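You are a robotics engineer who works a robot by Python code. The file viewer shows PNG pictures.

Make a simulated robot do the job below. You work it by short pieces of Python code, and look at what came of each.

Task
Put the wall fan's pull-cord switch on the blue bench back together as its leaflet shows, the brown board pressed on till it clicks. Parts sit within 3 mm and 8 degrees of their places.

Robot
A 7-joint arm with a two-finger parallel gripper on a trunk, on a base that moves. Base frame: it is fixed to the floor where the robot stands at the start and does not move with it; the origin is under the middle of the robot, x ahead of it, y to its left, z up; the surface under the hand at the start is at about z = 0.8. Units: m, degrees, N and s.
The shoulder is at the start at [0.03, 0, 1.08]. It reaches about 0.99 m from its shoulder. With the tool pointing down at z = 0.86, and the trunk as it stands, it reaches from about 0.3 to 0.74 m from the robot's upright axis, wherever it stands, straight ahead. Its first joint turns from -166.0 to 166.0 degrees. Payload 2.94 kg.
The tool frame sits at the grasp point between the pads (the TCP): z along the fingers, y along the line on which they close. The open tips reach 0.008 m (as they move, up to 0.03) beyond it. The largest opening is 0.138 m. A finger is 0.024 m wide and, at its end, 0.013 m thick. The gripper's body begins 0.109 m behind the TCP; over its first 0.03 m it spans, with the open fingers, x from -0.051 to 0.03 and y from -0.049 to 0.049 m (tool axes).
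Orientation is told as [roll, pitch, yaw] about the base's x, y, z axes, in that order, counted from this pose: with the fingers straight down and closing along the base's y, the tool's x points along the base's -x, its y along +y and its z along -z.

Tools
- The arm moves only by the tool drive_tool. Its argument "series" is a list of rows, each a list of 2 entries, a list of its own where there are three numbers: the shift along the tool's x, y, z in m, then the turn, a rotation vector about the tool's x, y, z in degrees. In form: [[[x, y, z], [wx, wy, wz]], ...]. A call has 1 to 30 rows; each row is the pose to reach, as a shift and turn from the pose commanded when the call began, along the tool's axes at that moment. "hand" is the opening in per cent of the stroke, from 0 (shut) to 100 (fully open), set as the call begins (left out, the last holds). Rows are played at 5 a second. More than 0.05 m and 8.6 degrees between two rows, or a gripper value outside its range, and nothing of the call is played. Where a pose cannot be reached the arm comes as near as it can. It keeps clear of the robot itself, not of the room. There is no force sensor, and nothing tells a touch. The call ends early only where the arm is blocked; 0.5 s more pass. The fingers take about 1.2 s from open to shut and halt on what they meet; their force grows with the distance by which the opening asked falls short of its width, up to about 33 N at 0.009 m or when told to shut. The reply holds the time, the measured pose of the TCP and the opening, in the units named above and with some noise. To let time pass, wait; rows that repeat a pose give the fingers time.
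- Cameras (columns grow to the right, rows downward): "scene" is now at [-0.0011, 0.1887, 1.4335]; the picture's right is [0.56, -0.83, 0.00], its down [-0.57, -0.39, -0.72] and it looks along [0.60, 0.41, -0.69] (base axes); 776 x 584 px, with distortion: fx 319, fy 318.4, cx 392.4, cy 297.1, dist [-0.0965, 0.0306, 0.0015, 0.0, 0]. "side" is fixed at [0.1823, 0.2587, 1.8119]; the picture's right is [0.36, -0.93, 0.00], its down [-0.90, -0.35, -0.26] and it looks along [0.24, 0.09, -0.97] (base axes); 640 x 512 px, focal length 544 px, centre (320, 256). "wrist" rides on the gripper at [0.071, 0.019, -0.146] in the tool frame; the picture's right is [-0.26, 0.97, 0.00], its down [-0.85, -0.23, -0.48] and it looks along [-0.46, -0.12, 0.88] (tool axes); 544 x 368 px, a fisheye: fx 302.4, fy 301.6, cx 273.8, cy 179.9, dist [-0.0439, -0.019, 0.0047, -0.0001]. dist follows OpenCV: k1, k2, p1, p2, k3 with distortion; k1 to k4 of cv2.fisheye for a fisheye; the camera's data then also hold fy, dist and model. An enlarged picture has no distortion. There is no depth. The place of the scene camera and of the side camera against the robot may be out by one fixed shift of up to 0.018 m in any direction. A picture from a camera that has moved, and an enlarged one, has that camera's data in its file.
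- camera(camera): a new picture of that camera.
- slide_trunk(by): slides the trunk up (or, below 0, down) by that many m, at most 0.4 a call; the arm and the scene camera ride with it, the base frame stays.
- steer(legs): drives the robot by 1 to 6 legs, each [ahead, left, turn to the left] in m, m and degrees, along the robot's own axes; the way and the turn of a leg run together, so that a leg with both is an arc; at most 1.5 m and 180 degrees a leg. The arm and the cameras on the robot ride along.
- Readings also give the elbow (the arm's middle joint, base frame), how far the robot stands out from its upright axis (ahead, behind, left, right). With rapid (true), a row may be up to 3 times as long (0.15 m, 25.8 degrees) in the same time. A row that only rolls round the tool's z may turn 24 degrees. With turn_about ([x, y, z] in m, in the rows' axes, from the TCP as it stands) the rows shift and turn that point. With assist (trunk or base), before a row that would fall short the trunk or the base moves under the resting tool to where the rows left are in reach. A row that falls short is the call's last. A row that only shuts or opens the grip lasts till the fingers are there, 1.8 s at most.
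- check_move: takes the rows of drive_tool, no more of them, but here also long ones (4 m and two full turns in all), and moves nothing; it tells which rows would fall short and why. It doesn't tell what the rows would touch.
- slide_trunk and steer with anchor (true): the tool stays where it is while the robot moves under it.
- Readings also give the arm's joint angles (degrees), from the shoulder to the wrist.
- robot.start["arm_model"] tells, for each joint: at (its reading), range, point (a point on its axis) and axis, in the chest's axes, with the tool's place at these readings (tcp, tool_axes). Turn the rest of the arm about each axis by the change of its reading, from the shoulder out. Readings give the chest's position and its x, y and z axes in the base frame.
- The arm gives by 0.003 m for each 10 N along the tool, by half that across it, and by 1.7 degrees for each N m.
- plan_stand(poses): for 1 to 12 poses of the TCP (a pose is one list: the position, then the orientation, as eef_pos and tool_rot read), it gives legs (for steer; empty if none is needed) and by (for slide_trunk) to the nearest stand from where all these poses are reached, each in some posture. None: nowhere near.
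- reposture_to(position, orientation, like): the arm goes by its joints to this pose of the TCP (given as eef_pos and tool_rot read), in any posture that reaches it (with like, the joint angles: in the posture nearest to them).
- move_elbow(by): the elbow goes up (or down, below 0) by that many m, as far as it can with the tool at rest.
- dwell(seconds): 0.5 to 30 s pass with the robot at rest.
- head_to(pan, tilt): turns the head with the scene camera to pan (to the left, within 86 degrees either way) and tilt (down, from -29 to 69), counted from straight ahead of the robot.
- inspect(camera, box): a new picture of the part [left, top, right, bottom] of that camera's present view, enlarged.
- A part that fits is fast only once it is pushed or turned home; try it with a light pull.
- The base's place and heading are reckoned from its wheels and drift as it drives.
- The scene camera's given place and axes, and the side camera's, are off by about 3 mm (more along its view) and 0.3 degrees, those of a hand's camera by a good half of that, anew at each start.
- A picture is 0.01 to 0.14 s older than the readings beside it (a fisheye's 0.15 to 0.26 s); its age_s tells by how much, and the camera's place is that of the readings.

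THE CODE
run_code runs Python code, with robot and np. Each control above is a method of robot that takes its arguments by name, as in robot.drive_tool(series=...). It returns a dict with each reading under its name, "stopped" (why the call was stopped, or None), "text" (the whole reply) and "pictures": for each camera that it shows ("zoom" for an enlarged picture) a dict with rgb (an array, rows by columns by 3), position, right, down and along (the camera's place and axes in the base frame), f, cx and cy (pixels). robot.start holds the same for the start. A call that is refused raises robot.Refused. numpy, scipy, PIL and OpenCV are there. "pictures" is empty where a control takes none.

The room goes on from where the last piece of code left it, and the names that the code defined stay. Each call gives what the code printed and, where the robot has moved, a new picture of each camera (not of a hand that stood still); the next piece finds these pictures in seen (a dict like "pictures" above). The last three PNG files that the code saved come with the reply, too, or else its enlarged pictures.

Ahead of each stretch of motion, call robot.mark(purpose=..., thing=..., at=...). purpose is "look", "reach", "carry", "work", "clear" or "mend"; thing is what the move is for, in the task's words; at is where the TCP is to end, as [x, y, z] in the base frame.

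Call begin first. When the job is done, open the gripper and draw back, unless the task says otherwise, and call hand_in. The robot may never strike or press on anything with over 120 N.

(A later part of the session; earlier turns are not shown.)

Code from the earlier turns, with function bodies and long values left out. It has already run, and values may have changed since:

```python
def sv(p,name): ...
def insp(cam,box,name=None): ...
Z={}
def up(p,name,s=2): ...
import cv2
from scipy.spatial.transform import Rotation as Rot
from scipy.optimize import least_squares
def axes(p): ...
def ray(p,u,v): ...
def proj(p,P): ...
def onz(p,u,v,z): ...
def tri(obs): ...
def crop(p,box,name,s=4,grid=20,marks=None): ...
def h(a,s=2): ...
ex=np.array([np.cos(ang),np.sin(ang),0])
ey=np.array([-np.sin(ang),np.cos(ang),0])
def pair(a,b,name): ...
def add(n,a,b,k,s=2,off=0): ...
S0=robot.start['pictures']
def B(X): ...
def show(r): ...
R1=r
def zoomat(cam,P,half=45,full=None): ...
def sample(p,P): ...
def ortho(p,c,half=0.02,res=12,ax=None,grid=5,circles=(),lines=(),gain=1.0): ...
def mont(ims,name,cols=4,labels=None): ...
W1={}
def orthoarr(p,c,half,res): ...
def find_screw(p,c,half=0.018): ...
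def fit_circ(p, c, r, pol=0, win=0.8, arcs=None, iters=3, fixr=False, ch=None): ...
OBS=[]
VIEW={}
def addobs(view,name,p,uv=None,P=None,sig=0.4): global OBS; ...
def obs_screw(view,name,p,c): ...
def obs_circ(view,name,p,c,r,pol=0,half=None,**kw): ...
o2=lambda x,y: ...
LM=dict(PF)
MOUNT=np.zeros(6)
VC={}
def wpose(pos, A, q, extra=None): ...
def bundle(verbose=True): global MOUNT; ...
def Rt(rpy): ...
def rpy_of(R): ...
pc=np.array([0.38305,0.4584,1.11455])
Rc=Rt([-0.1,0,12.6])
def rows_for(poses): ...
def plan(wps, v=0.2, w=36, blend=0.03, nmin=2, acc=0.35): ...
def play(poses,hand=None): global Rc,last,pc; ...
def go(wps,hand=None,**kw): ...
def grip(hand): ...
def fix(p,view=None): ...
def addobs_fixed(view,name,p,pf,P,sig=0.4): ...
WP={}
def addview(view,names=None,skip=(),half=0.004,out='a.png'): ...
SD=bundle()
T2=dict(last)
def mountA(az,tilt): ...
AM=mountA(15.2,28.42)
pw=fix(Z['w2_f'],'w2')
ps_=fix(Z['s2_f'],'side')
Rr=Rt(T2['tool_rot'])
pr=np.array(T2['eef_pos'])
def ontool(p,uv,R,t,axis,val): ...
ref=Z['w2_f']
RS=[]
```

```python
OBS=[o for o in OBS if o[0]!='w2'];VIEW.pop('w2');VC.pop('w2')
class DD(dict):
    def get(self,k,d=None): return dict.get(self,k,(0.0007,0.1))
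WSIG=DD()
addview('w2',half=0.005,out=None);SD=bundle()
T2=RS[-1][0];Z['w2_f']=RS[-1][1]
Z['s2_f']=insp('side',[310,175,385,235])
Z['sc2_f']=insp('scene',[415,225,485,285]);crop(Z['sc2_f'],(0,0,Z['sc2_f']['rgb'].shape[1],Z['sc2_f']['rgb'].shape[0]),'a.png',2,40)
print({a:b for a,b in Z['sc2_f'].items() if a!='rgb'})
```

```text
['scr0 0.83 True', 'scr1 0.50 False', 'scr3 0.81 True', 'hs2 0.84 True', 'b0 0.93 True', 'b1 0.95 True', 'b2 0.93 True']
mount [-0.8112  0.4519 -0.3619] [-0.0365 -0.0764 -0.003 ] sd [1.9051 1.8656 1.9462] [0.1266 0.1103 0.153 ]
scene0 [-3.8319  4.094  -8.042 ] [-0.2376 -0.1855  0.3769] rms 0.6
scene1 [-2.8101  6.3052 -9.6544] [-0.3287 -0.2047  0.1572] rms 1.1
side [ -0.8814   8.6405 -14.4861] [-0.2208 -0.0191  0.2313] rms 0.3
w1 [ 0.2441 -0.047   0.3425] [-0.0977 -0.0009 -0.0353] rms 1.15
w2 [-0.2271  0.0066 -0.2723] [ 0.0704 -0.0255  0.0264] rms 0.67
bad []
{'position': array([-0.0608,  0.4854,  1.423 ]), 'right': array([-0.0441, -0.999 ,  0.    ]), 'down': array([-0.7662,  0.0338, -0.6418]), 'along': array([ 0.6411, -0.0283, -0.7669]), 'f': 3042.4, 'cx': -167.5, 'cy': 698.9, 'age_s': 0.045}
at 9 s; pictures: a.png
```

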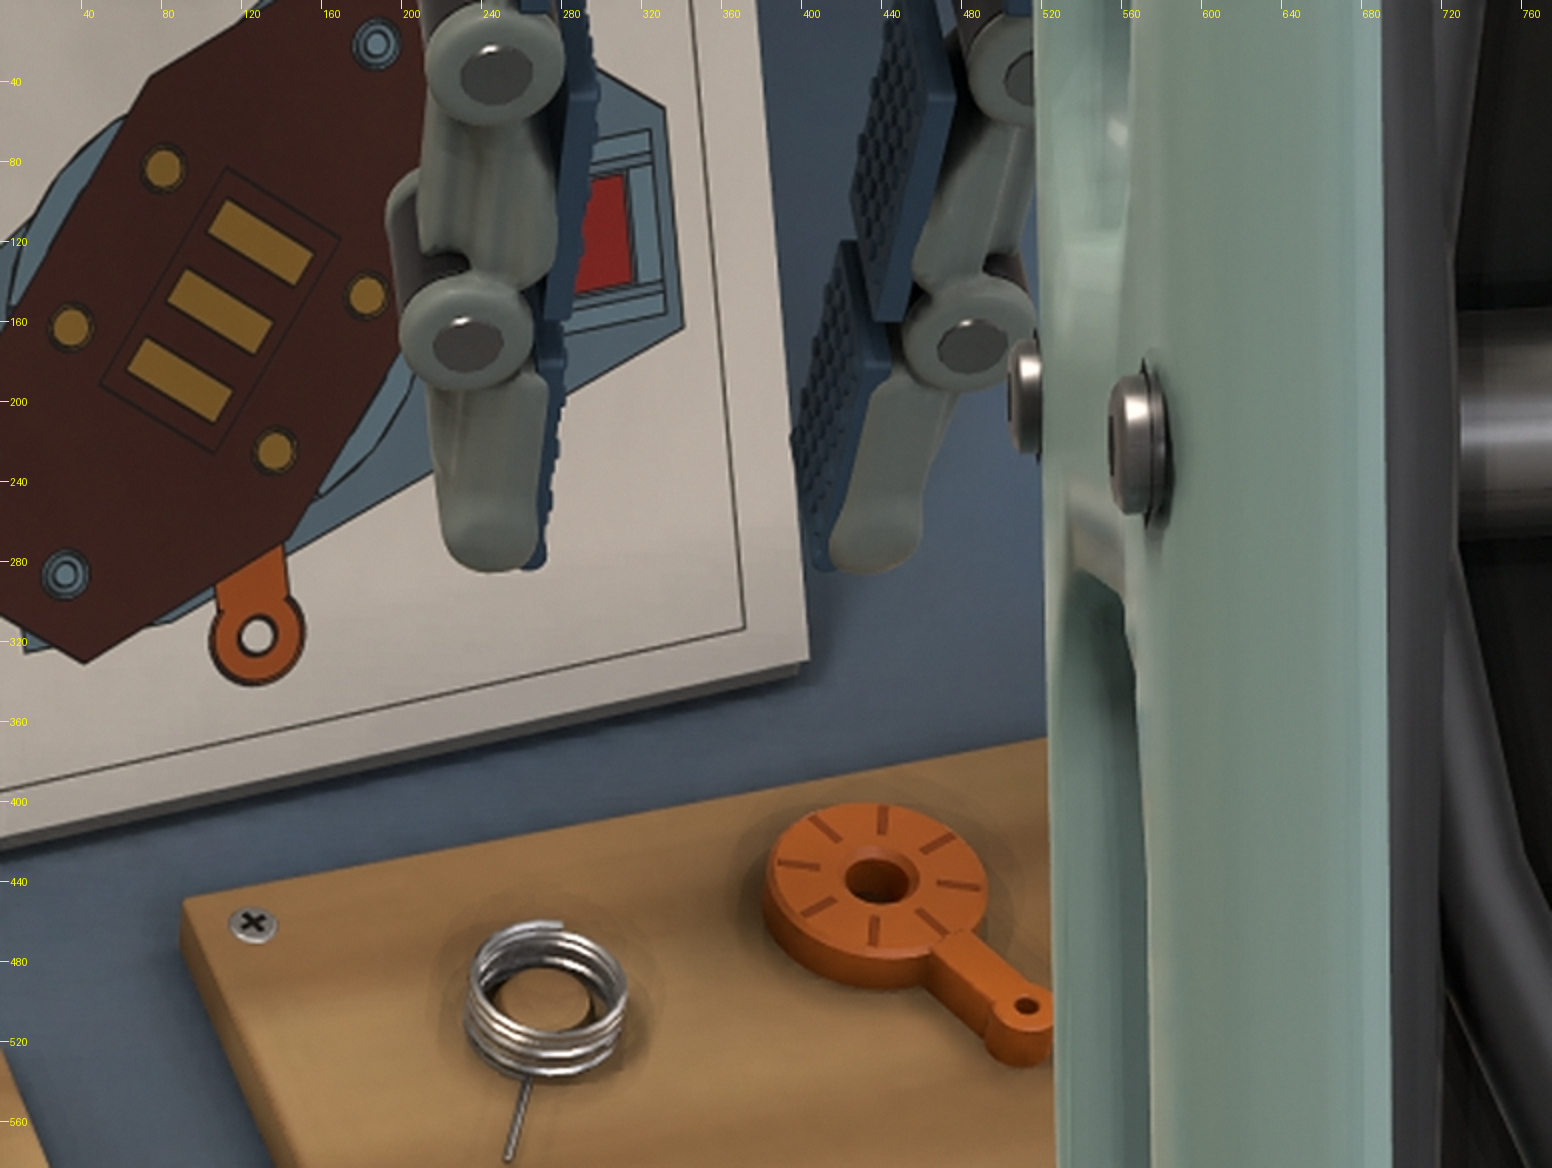

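```python
TM=np.array([0.071,0.019,-0.146])
def toolpose(pf):
    # tool pose implied by a corrected wrist picture
    A=axes(pf);Rm=Rot.from_rotvec(MOUNT[3:]).as_matrix()
    An=(A.T@Rm.T).T;pos=np.array(pf['position'])-An.T@MOUNT[:3]
    R=An.T@AM;return pos-R@TM,R
pw=fix(Z['w2_f'],'w2');ps_=fix(Z['s2_f'],'side');pq=fix(Z['sc2_f'],'scene1')
pr,Rr=toolpose(pw);print(pr,rpy_of(Rr))
for n,a,b in [('+y tip near',(668,325),(546,567)),('-y tip near',(277,425),(813,570)),('+y cap2',(893,429),(468,345)),('-y cap2',(36,643),(974,347)),('-y padtop near',(217,606),(872,372)),('+y cap1',(1026,713),(496,76))]:
    X,e=tri([(pw,*h(a)),(pq,*h(b))]);print(n,(Rr.T@(X-pr)*1e3).round(1),e)
# check the scene fit on the screw
P,s=find_screw(pq,LM['scr0'],0.008);print((P-LM['scr0'])*1e3)
for k in ['hub','scr0','sp_top','sp_peg','sp_leg','sp_leg0','lv_hole','lv_h','pw_fr','pw_fr_b','ct_h','bd_h1','rt_pin']: print(k,LM.get(k))
Z['w2_sp']=zoomat('wrist',LM['sp_top'],30)
zb=LM['scr0'][2]-0.001
ims=[ortho(fix(p,v),[LM['sp_top'][0],LM['sp_top'][1],z],0.015,14) for z in [zb+0.009] for p,v in [(Z['w2_sp'],'w2'),(Z['p_side1'],'side'),(Z['p_scene1'],'scene0'),(Z['sc2_f'],'scene1')]]
mont(ims,'a.png',2)
```

```text
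[0.5092 0.3423 0.9305] [ 0.4355  0.029  -2.1075]
+y tip near [10.5 12.9 29.4] [0.05, 0.05]
-y tip near [ 10.5 -20.8  29.5] [0.22, 0.22]
+y cap2 [12.1 26.9 -7.4] [0.06, 0.06]
-y cap2 [ 12.5 -33.9  -8. ] [0.15, 0.15]
-y padtop near [  8.8 -23.   -0.9] [0.12, 0.12]
+y cap1 [ 11.7  28.1 -46.8] [0.08, 0.08]
[-0.1141  0.0742  0.    ]
hub [0.3916 0.6471 0.876 ]
scr0 [0.5271 0.3823 0.8113]
sp_top [0.506  0.345  0.8194]
sp_peg [0.5058 0.3452 0.8158]
sp_leg [0.4812 0.3528 0.8111]
sp_leg0 [0.4955 0.3478 0.8114]
lv_hole [0.5256 0.2964 0.8172]
lv_h [0.5003 0.2804 0.8184]
pw_fr [0.4406 0.3143 0.8245]
pw_fr_b [0.4411 0.3143 0.8112]
ct_h [0.4432 0.2752 0.8188]
bd_h1 [0.4484 0.2509 0.8201]
rt_pin [0.5287 0.2379 0.8772]
at 9 s; pictures: a.png
```

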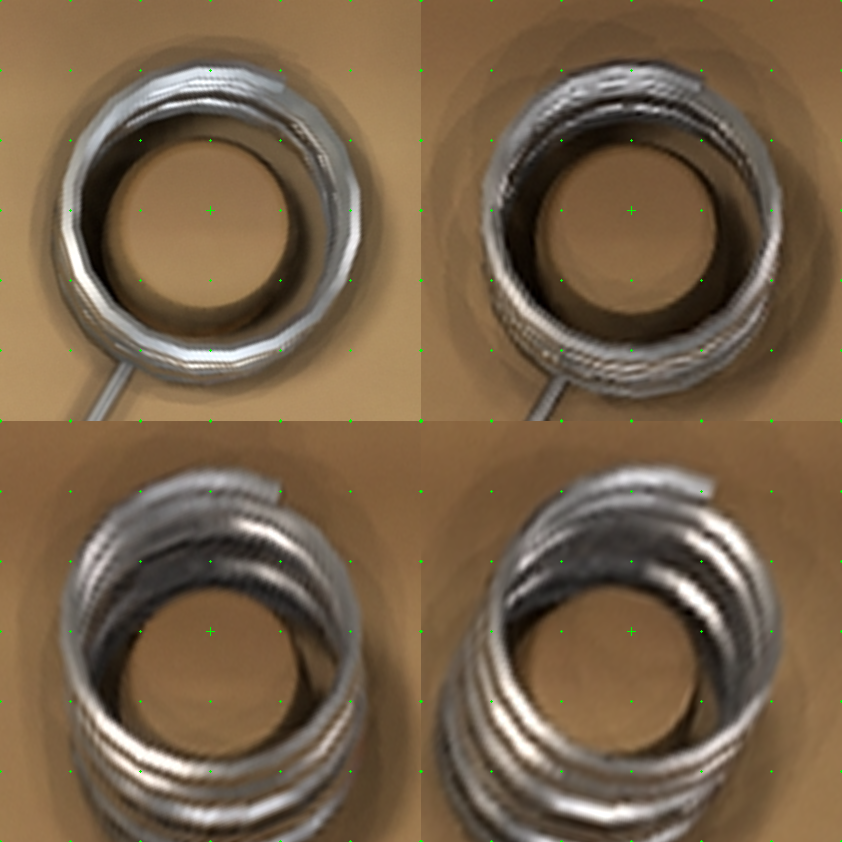

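```python
crop(Z['f_w1'],(0,0,544,544),'a.png',2,40);crop(Z['f_w2'],(0,0,Z['f_w2']['rgb'].shape[1],Z['f_w2']['rgb'].shape[0]),'b.png',2,40)
```

```text
at 9 s; pictures: a.png, b.png
```

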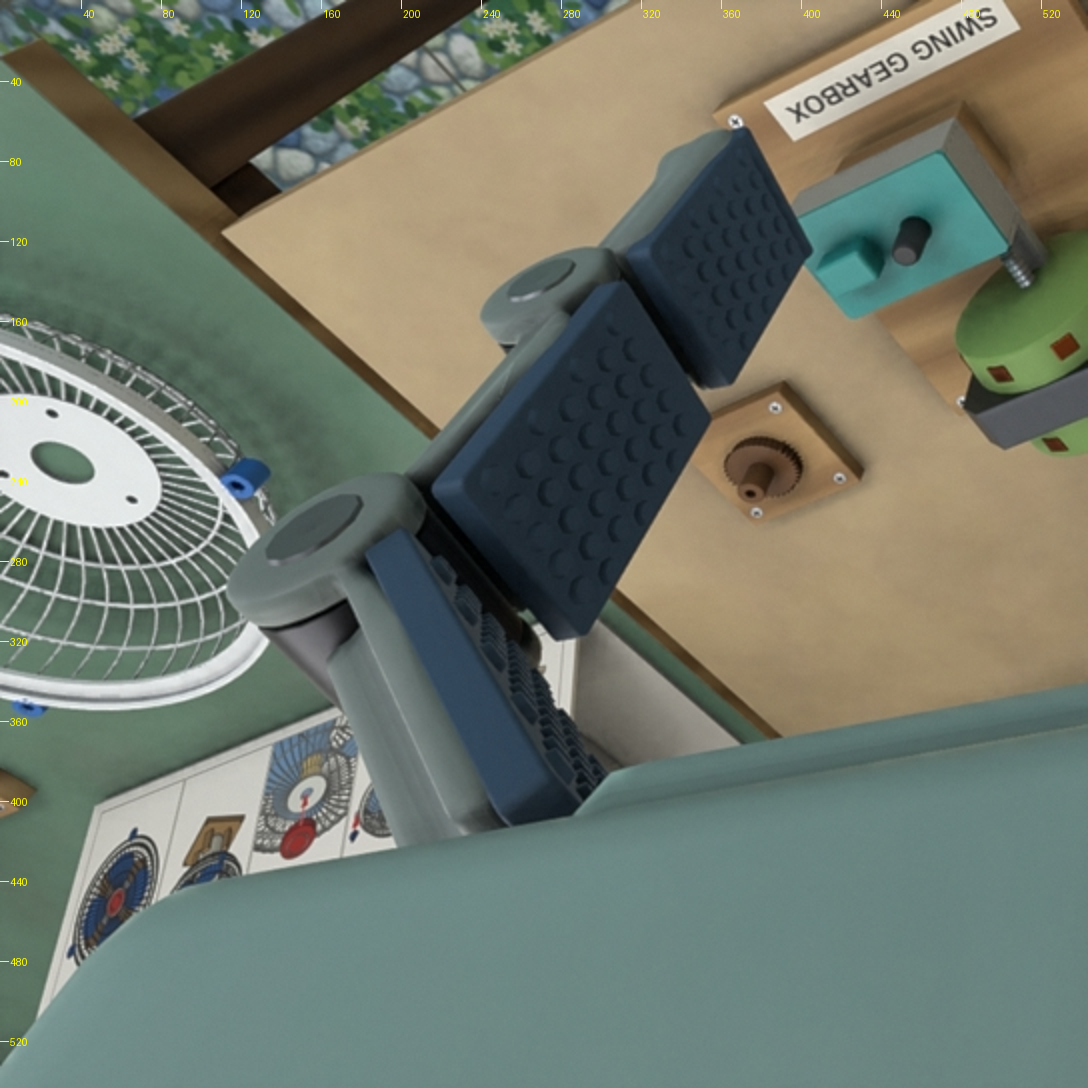

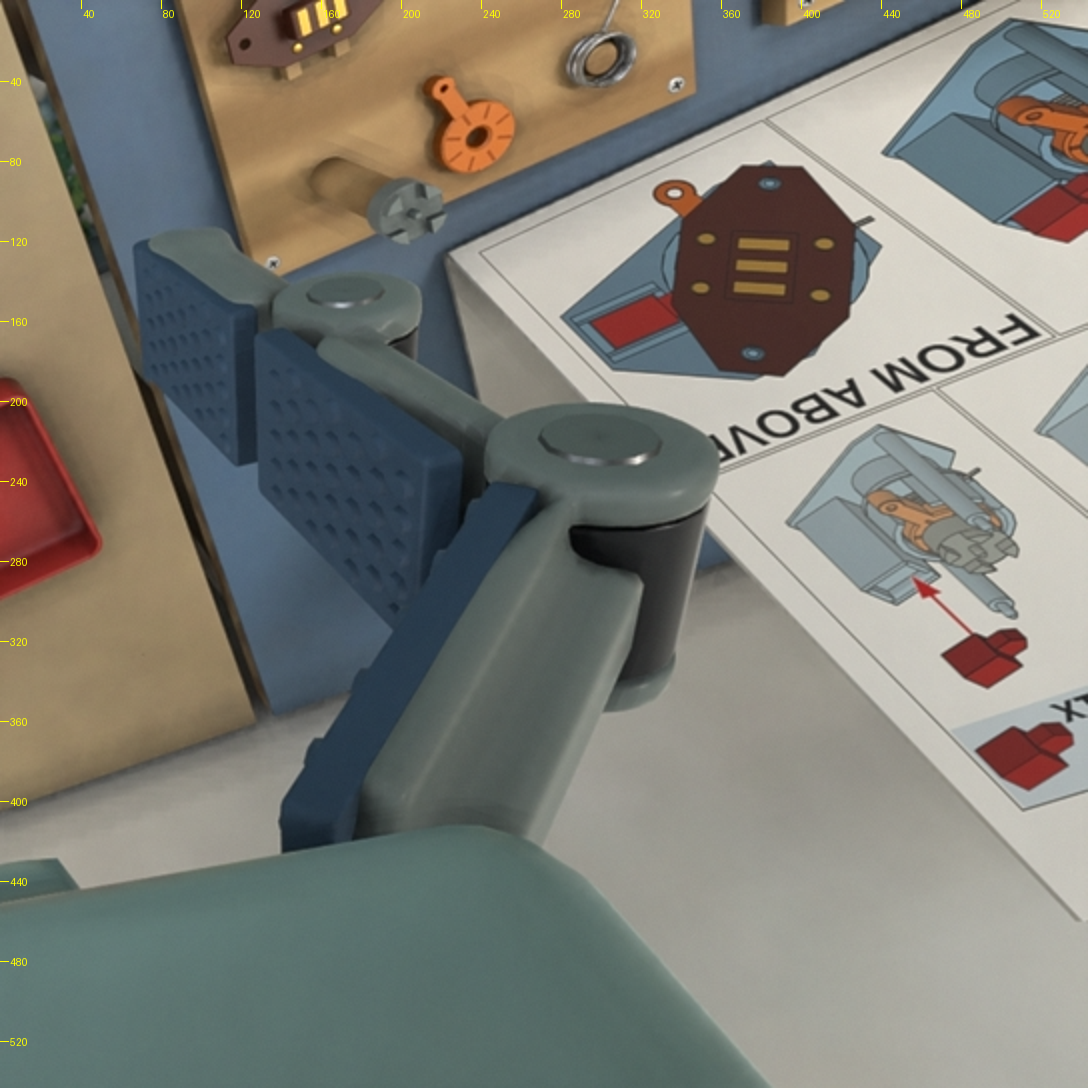

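```python
def tooluv(p,uv,axis,val):
    pf=fix(p);t,R=toolpose(pf);return ontool(pf,uv,R,t,axis,val)
for n,p,uv in [('-y cap2',Z['f_w1'],(541,278)),('+y cap2',Z['f_w2'],(345,290)),('-y cap1',Z['f_w1'],(313,527)),('+y cap1',Z['f_w2'],(600,436)),('-y tip',Z['f_w1'],(746,128)),('+y tip',Z['f_w2'],(135,247))]:
    print(n,tooluv(p,h(uv),0,12.2 if 'cap' in n else 10.5))
print(tooluv(Z['f_w1'],h((812,255)),1,-72.5),tooluv(Z['f_w1'],h((746,128)),1,-72.5),tooluv(Z['f_w2'],h((135,247)),1,65.5),tooluv(Z['f_w2'],h((141,372)),1,65.5))
print(tooluv(Z['w2_f'],h((364,667)),1,-20.8),tooluv(Z['w2_f'],h((277,425)),1,-20.8),tooluv(Z['w2_f'],h((320,862)),1,-20.8),tooluv(Z['w2_f'],h((217,606)),1,-20.8))
```

```text
-y cap2 [ 12.2    -86.3852 -29.2276]
+y cap2 [ 12.2     79.3688 -28.65  ]
-y cap1 [ 12.2    -87.1725 -69.3577]
+y cap1 [ 12.2     80.5798 -68.6703]
-y tip [ 10.5    -73.6854   7.8407]
+y tip [10.5    65.7104  7.1136]
[-12.6158 -72.5      5.4288] [ 11.2808 -72.5      5.8483] [10.7677 65.5     6.4336] [-12.647   65.5      8.9682]
[-13.45   -20.8     29.6327] [ 10.8391 -20.8     28.6097] [-10.8026 -20.8     -6.7193] [ 11.9453 -20.8     -8.314 ]
at 9 s; pictures: none, as the robot has not moved
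```

```python
import inspect as _ins
# finger-tip centre in true wrist-camera coordinates
Gw=pr+Rr@np.array([-1.2,-3.6,29.5])/1e3
GC=axes(pw)@(Gw-pw['position']);print(GC)
def bundle(verbose=True):
    global MOUNT
    cnt={}
    for o in OBS: cnt[o[1]]=cnt.get(o[1],0)+1
    names=[n for n in cnt if cnt[n]>=2];ob=[o for o in OBS if cnt[o[1]]>=2]
    views=sorted({o[0] for o in ob})
    ni={n:i for i,n in enumerate(names)};vi={v:i for i,v in enumerate(views)}
    x0=np.concatenate([MOUNT]+[VC.get(v,np.zeros(6)) for v in views]+[LM[n] for n in names])
    nv=len(views);oi=np.array([ni[o[1]] for o in ob]);ov=np.array([vi[o[0]] for o in ob]);od=np.array([o[2] for o in ob]);sg=np.array([o[3] for o in ob])
    e1=np.cross(od,[0,1,0]);e1/=np.linalg.norm(e1,axis=1)[:,None];e2=np.cross(od,e1)
    scr=[ni[n] for n in names if n.startswith('scr') or n.startswith('hs')];bos=[ni[n] for n in names if n in['b%d'%i for i in range(6)]]
    P0=np.array([VIEW[v][0] for v in views]);A0=np.array([VIEW[v][1] for v in views]);isw=np.array([v[0]=='w' for v in views])
    SG=np.array([np.r_[[0.0007]*3,[np.radians(.1)]*3] if w else np.r_[[0.015]*3,[np.radians(.6)]*3] for w in isw])
    def f(x):
        q=x[:6];V=x[6:6+6*nv].reshape(nv,6);X=x[6+6*nv:].reshape(-1,3)
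        Rm=Rot.from_rotvec(q[3:]).as_matrix()
        PS=P0+isw[:,None]*np.einsum('nij,i->nj',A0,q[:3])+V[:,:3]
        AS=np.where(isw[:,None,None],Rm.T@A0,A0)@Rot.from_rotvec(V[:,3:]).as_matrix().transpose(0,2,1)
        Gt=TM+AM.T@(q[:3]+Rm@GC)
        pri=[q[:3]/0.003,q[3:]/np.radians(0.2),(V/SG).ravel(),(Gt-[0,0,0.0297])/[0.0005,0.0002,0.0008]]
        c=np.einsum('nij,nj->ni',AS[ov],X[oi]-PS[ov]);c/=np.linalg.norm(c,axis=1)[:,None]
        r_=np.stack([(c*e1).sum(1)/sg,(c*e2).sum(1)/sg],1)
        pri+=[(X[scr,2]-X[scr,2].mean())/0.0001,(X[bos,2]-X[bos,2].mean())/0.0001]
        return np.concatenate([r_.ravel()]+pri)
    s=least_squares(f,x0,x_scale=0.001,loss='soft_l1',f_scale=2.0)
    x=s.x;MOUNT=x[:6].copy()
    for v in views: VC[v]=x[6+6*vi[v]:12+6*vi[v]].copy()
    for n in names: LM[n]=x[6+6*nv+3*ni[n]:][:3].copy()
    res=np.hypot(*s.fun[:2*len(ob)].reshape(-1,2).T)
    sd=np.sqrt(np.diag(np.linalg.inv(s.jac.T@s.jac)))
    if verbose:
        print('mount',MOUNT[:3]*1e3,np.degrees(MOUNT[3:]),'G',(TM+AM.T@(MOUNT[:3]+Rot.from_rotvec(MOUNT[3:]).as_matrix()@GC))*1e3)
        for v in views: print(v,(VC[v][:3]*1e3).round(2),np.degrees(VC[v][3:]).round(3),'rms',round(float(np.sqrt((res[ov==vi[v]]**2).mean())),2))
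        print('bad',[(o[0],o[1],round(float(r_),1)) for o,r_ in zip(ob,res) if r_>3])
    return {n:sd[6+6*nv+3*ni[n]:][:3]*1e3 for n in names}
# spring peg and lever eye as extra landmarks
ims=[];lab=[]
for v,p in [('w2',Z['w2_sp']),('side',Z['p_side1']),('w1',W1['lv_c'])]:
    pf=fix(p,v);P,r_,e=fit_circ(pf,LM['sp_peg'],6.3,-1);addobs_fixed(v,'sp_peg',p,pf,P);print(v,(P-LM['sp_peg'])*1e3,r_,e)
SD=bundle()
def tipof(pf):
    t,R=toolpose(pf);return pf['position']+axes(pf).T@GC,R
G,R=tipof(fix(Z['w2_f'],'w2'));print('tip',G,rpy_of(R),'cmd tip',pc+Rc@[0,0,0.0297])
for k in ['hub','scr0','sp_top','sp_peg','sp_leg','sp_leg0','lv_hole','pw_fr_b']: print(k,LM.get(k),SD[k])
d=LM['sp_leg']-LM['sp_top'];print(np.degrees(np.arctan2(d[1],d[0])));d=LM['sp_leg']-LM['sp_leg0'];print(np.degrees(np.arctan2(d[1],d[0])))
d=LM['scr3']-LM['scr2'];print(np.degrees(np.arctan2(d[1],d[0])),np.linalg.norm(d));d=LM['hs1']-LM['hs0'];print(np.degrees(np.arctan2(d[1],d[0])),np.linalg.norm(d))
d=LM['p2tip']-LM['p1tip'];print(np.degrees(np.arctan2(d[1],d[0])),np.linalg.norm(d))
```

```text
[-0.0018 -0.0176  0.1907]
w2 [ 0.07  -0.231  0.   ] 6.024778419735146 0.016808354429827234
side [ 0.0555 -0.2383  0.    ] 5.9873955451762795 0.020577260493356953
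w1 [ 0.1027 -0.2219  0.    ] 5.935775052227732 0.04116260250374815
mount [ 2.1998 -1.4241 -1.212 ] [-0.0384 -0.0304 -0.0552] G [-0.0507 -0.0253 29.6433]
scene0 [-5.41  6.68 -7.99] [-0.233 -0.194  0.45 ] rms 0.61
scene1 [-4.81  9.04 -9.57] [-0.32  -0.211  0.234] rms 1.1
side [ -2.54  11.39 -14.11] [-0.209 -0.034  0.305] rms 0.3
w1 [0.49 0.06 0.43] [-0.102 -0.016 -0.031] rms 1.12
w2 [-0.46 -0.12 -0.36] [ 0.059 -0.02   0.032] rms 0.64
bad []
tip [0.509  0.3424 0.9007] [ 0.4236  0.0339 -2.1022] cmd tip [0.5095 0.343  0.9003]
hub [0.3899 0.6506 0.8756] [1.1155 1.2074 1.5862]
scr0 [0.5258 0.3858 0.8109] [1.1466 0.6745 1.7968]
sp_top [0.5048 0.3485 0.819 ] [1.1835 0.7391 2.0203]
sp_peg [0.5046 0.3485 0.8154] [1.0752 0.6966 1.8249]
sp_leg [0.48   0.3562 0.8107] [1.1238 0.7173 2.0527]
sp_leg0 [0.4943 0.3512 0.811 ] [1.1637 0.7337 2.0556]
lv_hole [0.5245 0.2998 0.8168] [1.1523 0.8181 1.7995]
pw_fr_b [0.4399 0.3177 0.8107] [1.0458 0.7687 2.0513]
162.743892127099
160.8602871380508
-77.7007965475223 0.17376947124846312
-77.68045831909323 0.3132506340863074
-27.833366222344903 0.05379868401669109
at 9 s; pictures: none, as the robot has not moved
```

```python
TIP=0.0297
def tcp(tip,rpy):
    rpy=rpy if np.ndim(rpy) else [0,0,rpy]
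    return (np.array(tip,float)-Rt(rpy)@[0,0,TIP],rpy)
def go(wps,hand=None,settle=1,**kw):
    ps=plan(wps,**kw);return play(ps+[ps[-1]]*settle,hand)
ZB=0.8103
tg=np.array([0.5047,0.3485,ZB+0.0068])+[0.0004,0.0005,0]
robot.mark(purpose='reach',thing='spring',at=tcp(tg,-2.2)[0].tolist())
go([tcp(tg+[0,0,0.03],-2.2),tcp(tg,-2.2)],v=0.08,blend=0.02)
def resect(view,names=None,extra=(),out=None,half=0.004):
    # pose of this wrist view from the known landmarks
    addview(view,names,out=out,half=half)
    for fn in extra: fn(view)
    return solveview(view)
def solveview(view):
    ob=[o for o in OBS if o[0]==view]
    def f(e):
        pos,A=wpose(*VIEW[view],MOUNT,e);r_=[]
        for o in ob:
            c=A@(LM[o[1]]-pos);c/=np.linalg.norm(c);r_+=list((c-o[2])/max(o[3],0.0003))
        return np.r_[r_,e[:3]/0.001,e[3:]/np.radians(0.12)]
    s=least_squares(f,np.zeros(6),x_scale=0.001,loss='soft_l1',f_scale=2);VC[view]=s.x
    G,R=tipof(fix(WP[view]['full'],view))
    print(view,'corr',(s.x[:3]*1e3).round(2),np.degrees(s.x[3:]).round(2),'res',{o[1]:round(float(np.linalg.norm(s.fun[3*i:3*i+3])),1) for i,o in enumerate(ob)})
    print('  tip',G,rpy_of(R).round(2),'true-cmd mm',((G-pc-Rc@[0,0,TIP])*1e3).round(2))
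    return G,R
G,R=resect('w3',out='b.png')
Z['w3_f']=insp('wrist',[215,100,325,210]);crop(Z['w3_f'],(0,0,544,544),'a.png',2,40)
Z['sc3_f']=insp('scene',[420,255,465,290]);crop(Z['sc3_f'],(0,0,Z['sc3_f']['rgb'].shape[1],Z['sc3_f']['rgb'].shape[0]),'c.png',1,40)
```

```text
t 11.4 stopped None eef [0.5055, 0.3498, 0.8456] [0.3, 0.0, -2.1] w 0.0329 err mm [ 0.4  0.8 -1.2] j [6.6, 38.7, -13.1, 97.4, 11.9, 45.3, -10.6] chest z 1.0795
['scr0 0.40 False', 'scr1 0.73 True', 'scr3 0.81 True', 'hs2 0.82 True', 'b2 0.94 True']
w3 corr [-0.6   0.99  0.5 ] [ 0.03 -0.13  0.08] res {'scr1': 1.1, 'scr3': 0.9, 'hs2': 1.5, 'b2': 0.8}
  tip [0.5044 0.3501 0.8166] [ 0.39 -0.07 -2.11] true-cmd mm [-0.73  1.14 -0.48]
at 11 s; pictures: scene, wrist, side, b.png, a.png, c.png
```

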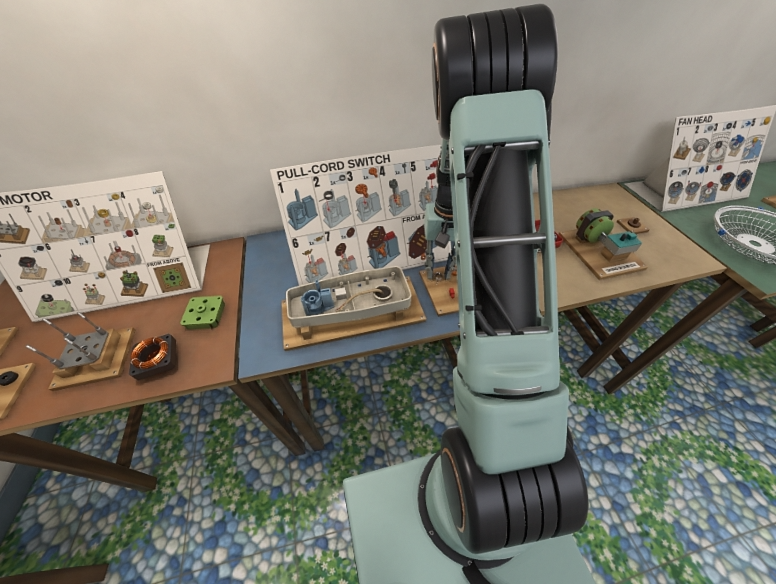

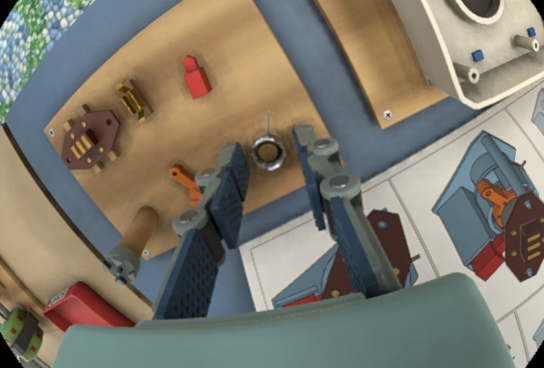

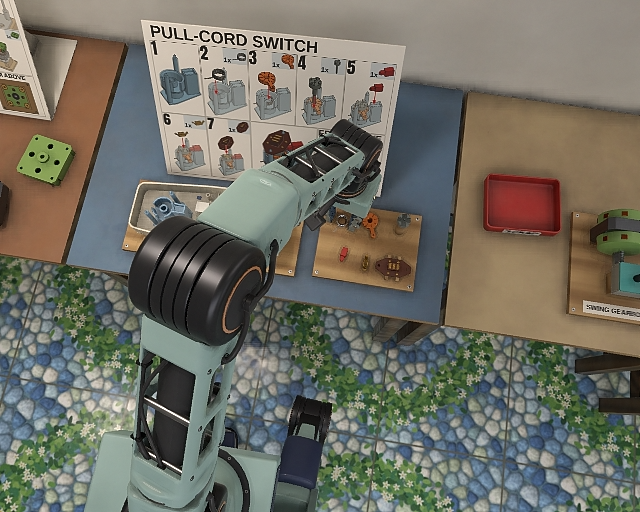

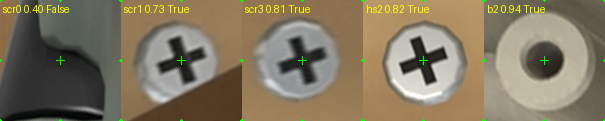

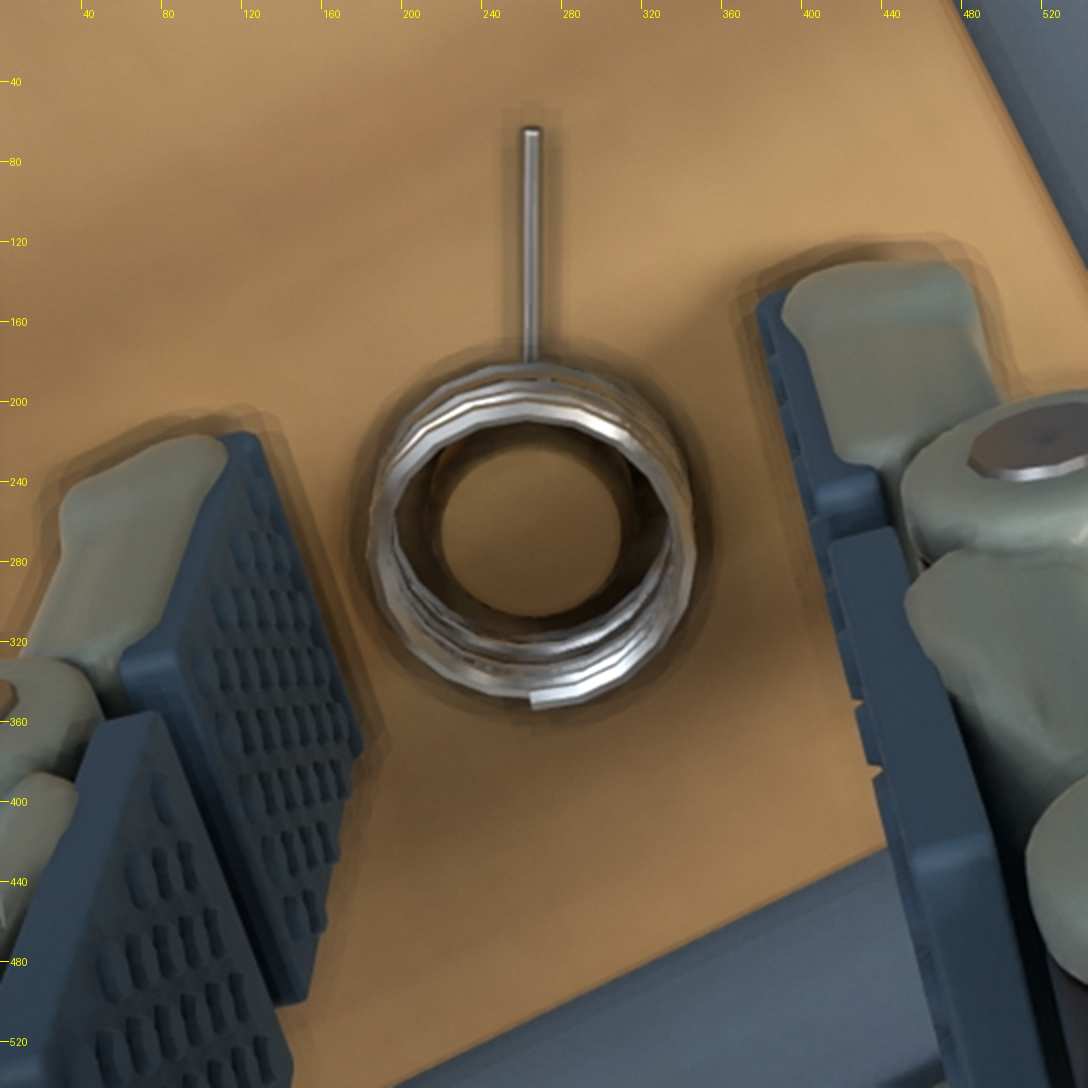

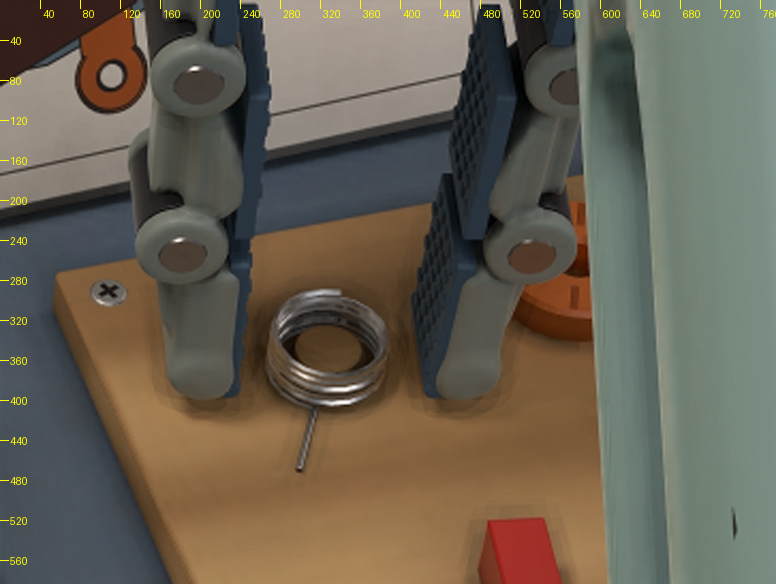

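```python
pf=fix(Z['w3_f'],'w3');P,r_,e=fit_circ(pf,LM['sp_peg'],6.0,-1);addobs_fixed('w3','sp_peg',Z['w3_f'],pf,P);print((P-LM['sp_peg'])*1e3,r_,e)
SD=bundle()
pf=fix(Z['w3_f'],'w3');pq=fix(Z['sc3_f'],'scene1');G,R=tipof(pf);print(G,rpy_of(R))
for n,a,b in [('+y tip near',(756,306),(238,395)),('-y tip near',(254,434),(428,396)),('wire end',(531,702),(340,293)),('leg tip',(532,130),(299,469))]:
    X,e=tri([(pf,*h(a)),(pq,*b)]);print(n,X,(R.T@(X-G)*1e3).round(1),e)
print(LM['scr0'],LM['sp_top'],LM['sp_peg'],LM['sp_leg'],LM['pw_fr_b'])
```

```text
[ 0.0472 -0.122   0.    ] 6.002884070820377 0.017101897907283562
mount [ 2.1871 -1.6988 -1.2459] [-0.1176 -0.03   -0.0295] G [-0.0352 -0.0246 29.6403]
scene0 [-6.3   6.18 -7.81] [-0.229 -0.213  0.41 ] rms 0.6
scene1 [-5.63  9.29 -9.47] [-0.328 -0.235  0.186] rms 1.1
side [ -3.39  10.82 -13.25] [-0.202 -0.066  0.262] rms 0.31
w1 [ 0.46 -0.13  0.51] [-0.111  0.019 -0.053] rms 1.2
w2 [-0.26 -0.6  -0.53] [ 0.058 -0.006  0.004] rms 0.69
w3 [-0.15  0.69  0.08] [-0.004 -0.07   0.044] rms 0.51
bad [('w1', 'hs2', 3.1)]
[0.5046 0.3497 0.8161] [ 0.3528 -0.0121 -2.148 ]
+y tip near [0.4938 0.3661 0.8154] [11.4 16.   0.9] [0.51, 0.51]
-y tip near [0.4928 0.332  0.8147] [ 11.1 -18.2   1.4] [0.7, 0.7]
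wire end [0.5148 0.3447 0.8192] [-10.4  -4.6  -3.1] [0.02, 0.02]
leg tip [0.4802 0.3558 0.8099] [24.6  5.1  6.2] [0.06, 0.06]
[0.5263 0.3853 0.8101] [0.5052 0.3479 0.8183] [0.505  0.3479 0.8148] [0.4803 0.3557 0.8099] [0.44   0.3171 0.8099]
at 11 s; pictures: none, as the robot has not moved
```

```python
p1=pc+np.array([0.0003,-0.0016,0])
play([(p1,Rc.copy())]*2)
r=grip(11.5)
G,R=resect('w4')
Z['w4_f']=insp('wrist',[215,100,325,210]);crop(Z['w4_f'],(0,0,544,544),'a.png',2,40)
```

```text
t 12.0 stopped None eef [0.5046, 0.3471, 0.8459] [0.3, 0.0, -2.1] w 0.0329 err mm [-0.8 -0.3 -0.9] j [6.8, 38.6, -13.1, 97.4, 11.9, 45.4, -10.9] chest z 1.0795
t 13.0 stopped None eef [0.5047, 0.3472, 0.8459] [0.3, 0.0, -2.1] w 0.0214 err mm [-0.7 -0.2 -0.9] j [6.8, 38.6, -13.1, 97.4, 11.9, 45.4, -10.9] chest z 1.0795
['scr0 0.79 True', 'scr1 0.65 False', 'scr3 0.80 True', 'hs2 0.82 True', 'b2 0.94 True']
w4 corr [ 0.16  0.23 -0.25] [ 0.04 -0.12 -0.03] res {'scr0': 1.3, 'scr3': 0.4, 'hs2': 1.6, 'b2': 0.4}
  tip [0.5044 0.3465 0.8166] [ 0.35 -0.05 -2.14] true-cmd mm [-0.98 -0.87 -0.54]
at 13 s; pictures: scene, wrist, side, a.png
```

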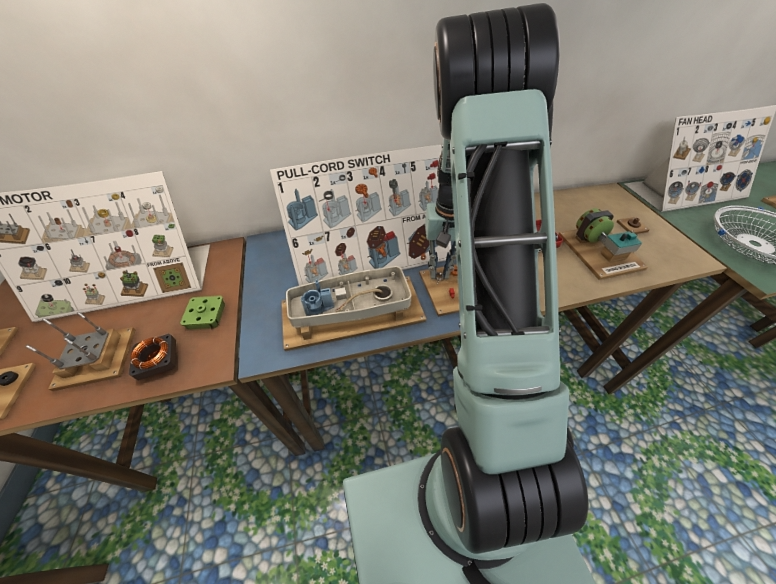

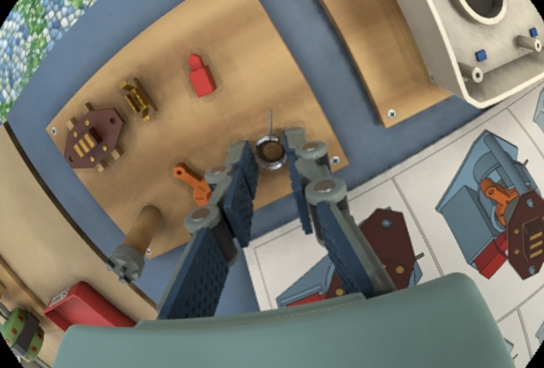

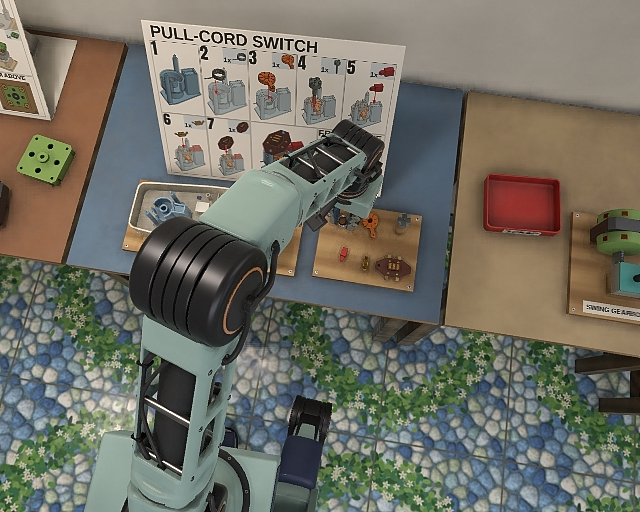

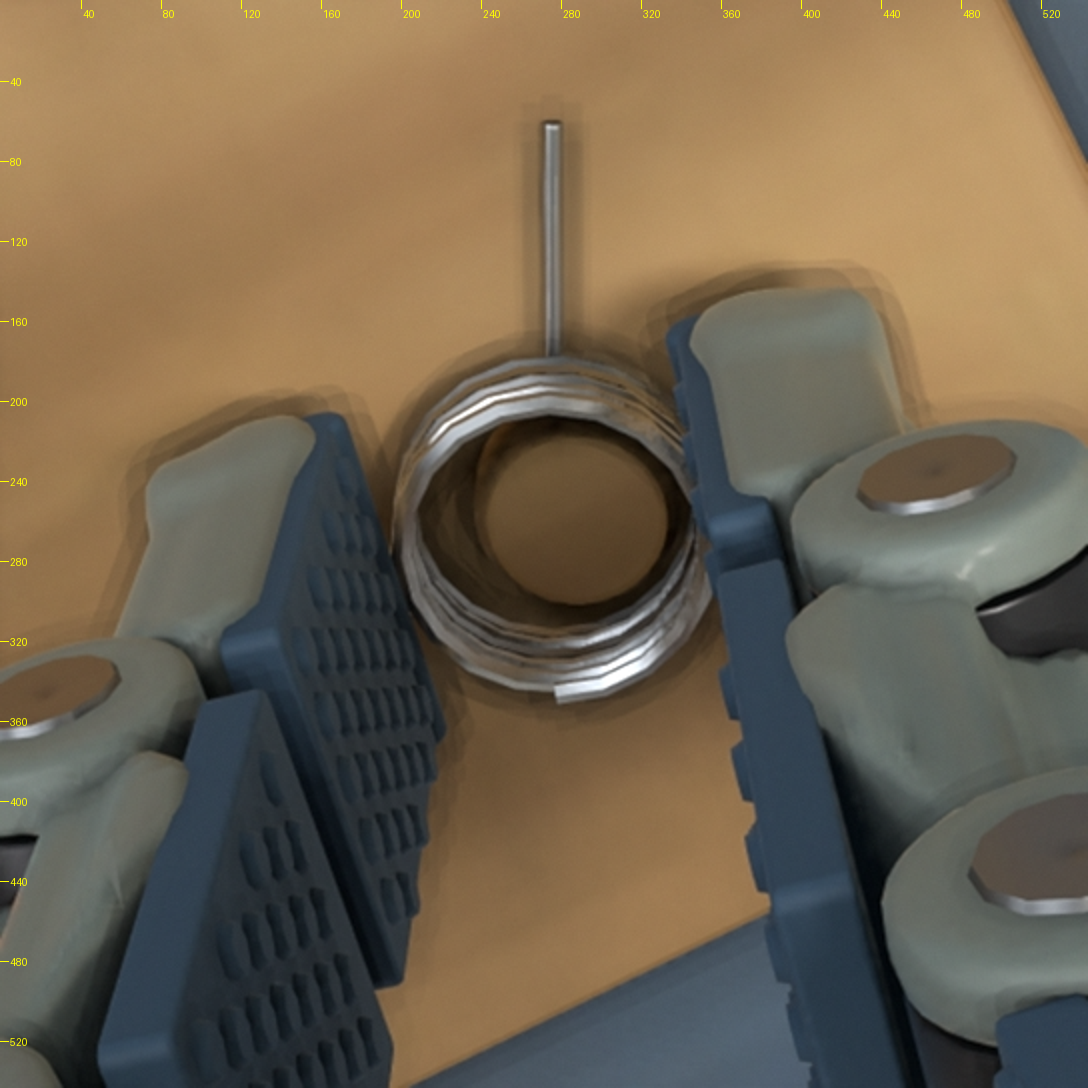

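```python
pf=fix(Z['w4_f'],'w4');P,r_,e=fit_circ(pf,LM['sp_peg'],6.0,-1);addobs_fixed('w4','sp_peg',Z['w4_f'],pf,P);G,R=solveview('w4');pf=fix(Z['w4_f'],'w4')
we=onz(pf,*h((556,694)),0.8192);lt=onz(pf,*h((552,123)),0.8099)
print('wire end',we,'leg',lt)
pf3=fix(Z['w3_f'],'w3')
# coil centre from the inner edge of the top turn / outer edge
c3,r3,e3=fit_circ(pf3,[0.505,0.3479,0.8175],10.6,0,arcs=[(140,190),(320,370)],win=0.7);print(c3,r3,e3)
cen=LM['sp_top'].copy();cen[:2]+=(0.4*(lt-onz(pf3,*h((532,130)),0.8099))+0.6*(we-onz(pf3,*h((531,702)),0.8192)))[:2]*np.array([1,1])
cen[2]=0.8093
SPT=R.T@(cen-G);SPL=R.T@(lt-G);print('spring bottom centre in tip frame',SPT*1e3,'leg',SPL*1e3,np.degrees(np.arctan2(*(SPL-SPT)[[1,0]])))
HUB=LM['hub'].copy();print(HUB)
yaw=-61.7
tg=HUB+[0,0,0.052]
robot.mark(purpose='carry',thing='spring',at=tcp(HUB+[0,0,0.008],yaw)[0].tolist())
g0=pc+Rc@[0,0,TIP]
ps=plan([tcp(g0+[0,0,0.04],-2.2),tcp(g0+[-0.01,0.03,0.115],-8),tcp(tg+[0.01,-0.03,0.015],-57),tcp(tg,yaw)],v=0.18)
print(len(ps),robot.check_move(series=rows_for(ps))['text'])
play(ps+[ps[-1]]*2)
G,R=resect('w5',out='b.png')
Z['w5_f']=insp('wrist',[205,70,345,210]);crop(Z['w5_f'],(0,0,544,544),'a.png',2,40)
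```

```text
w4 corr [ 0.18  0.25 -0.26] [ 0.03 -0.11 -0.03] res {'scr0': 1.6, 'scr3': 0.2, 'hs2': 1.6, 'b2': 0.4, 'sp_peg': 0.6}
  tip [0.5044 0.3465 0.8165] [ 0.35 -0.04 -2.15] true-cmd mm [-0.98 -0.86 -0.56]
wire end [0.5148 0.3433 0.8192] leg [0.4801 0.354  0.8099]
[0.5054 0.3481 0.8175] 10.491673522002545 0.03810335658832109
spring bottom centre in tip frame [-0.6598 -0.2194  7.2403] leg [24.5421  6.5089  6.6638] 14.947845346886954
[0.3902 0.6507 0.875 ]
16 every row is in reach
t 16.7 stopped None eef [0.3897, 0.6499, 0.9582] [0.2, 0.2, -61.7] w 0.0214 err mm [-0.5 -0.8  1.5] j [-38.2, 24.5, -21.6, 100.8, 10.8, 56.5, 86.6] chest z 1.0794
['scr0 0.80 True', 'scr2 0.27 False', 'hs0 0.86 True', 'hs1 0.38 False', 'hs2 0.34 False', 'b0 0.40 False', 'b1 0.95 True', 'b2 0.93 True', 'b3 0.35 False', 'b4 0.32 False', 'b5 0.92 True']
w5 corr [-0.02 -0.45 -1.37] [-0.03 -0.23 -0.14] res {'scr0': 2.9, 'hs0': 0.5, 'b1': 1.5, 'b2': 1.3, 'b5': 2.8}
  tip [0.3888 0.6501 0.9264] [  0.37   0.11 -61.76] true-cmd mm [-1.45 -0.59 -0.53]
at 17 s; pictures: scene, wrist, side, b.png, a.png
```

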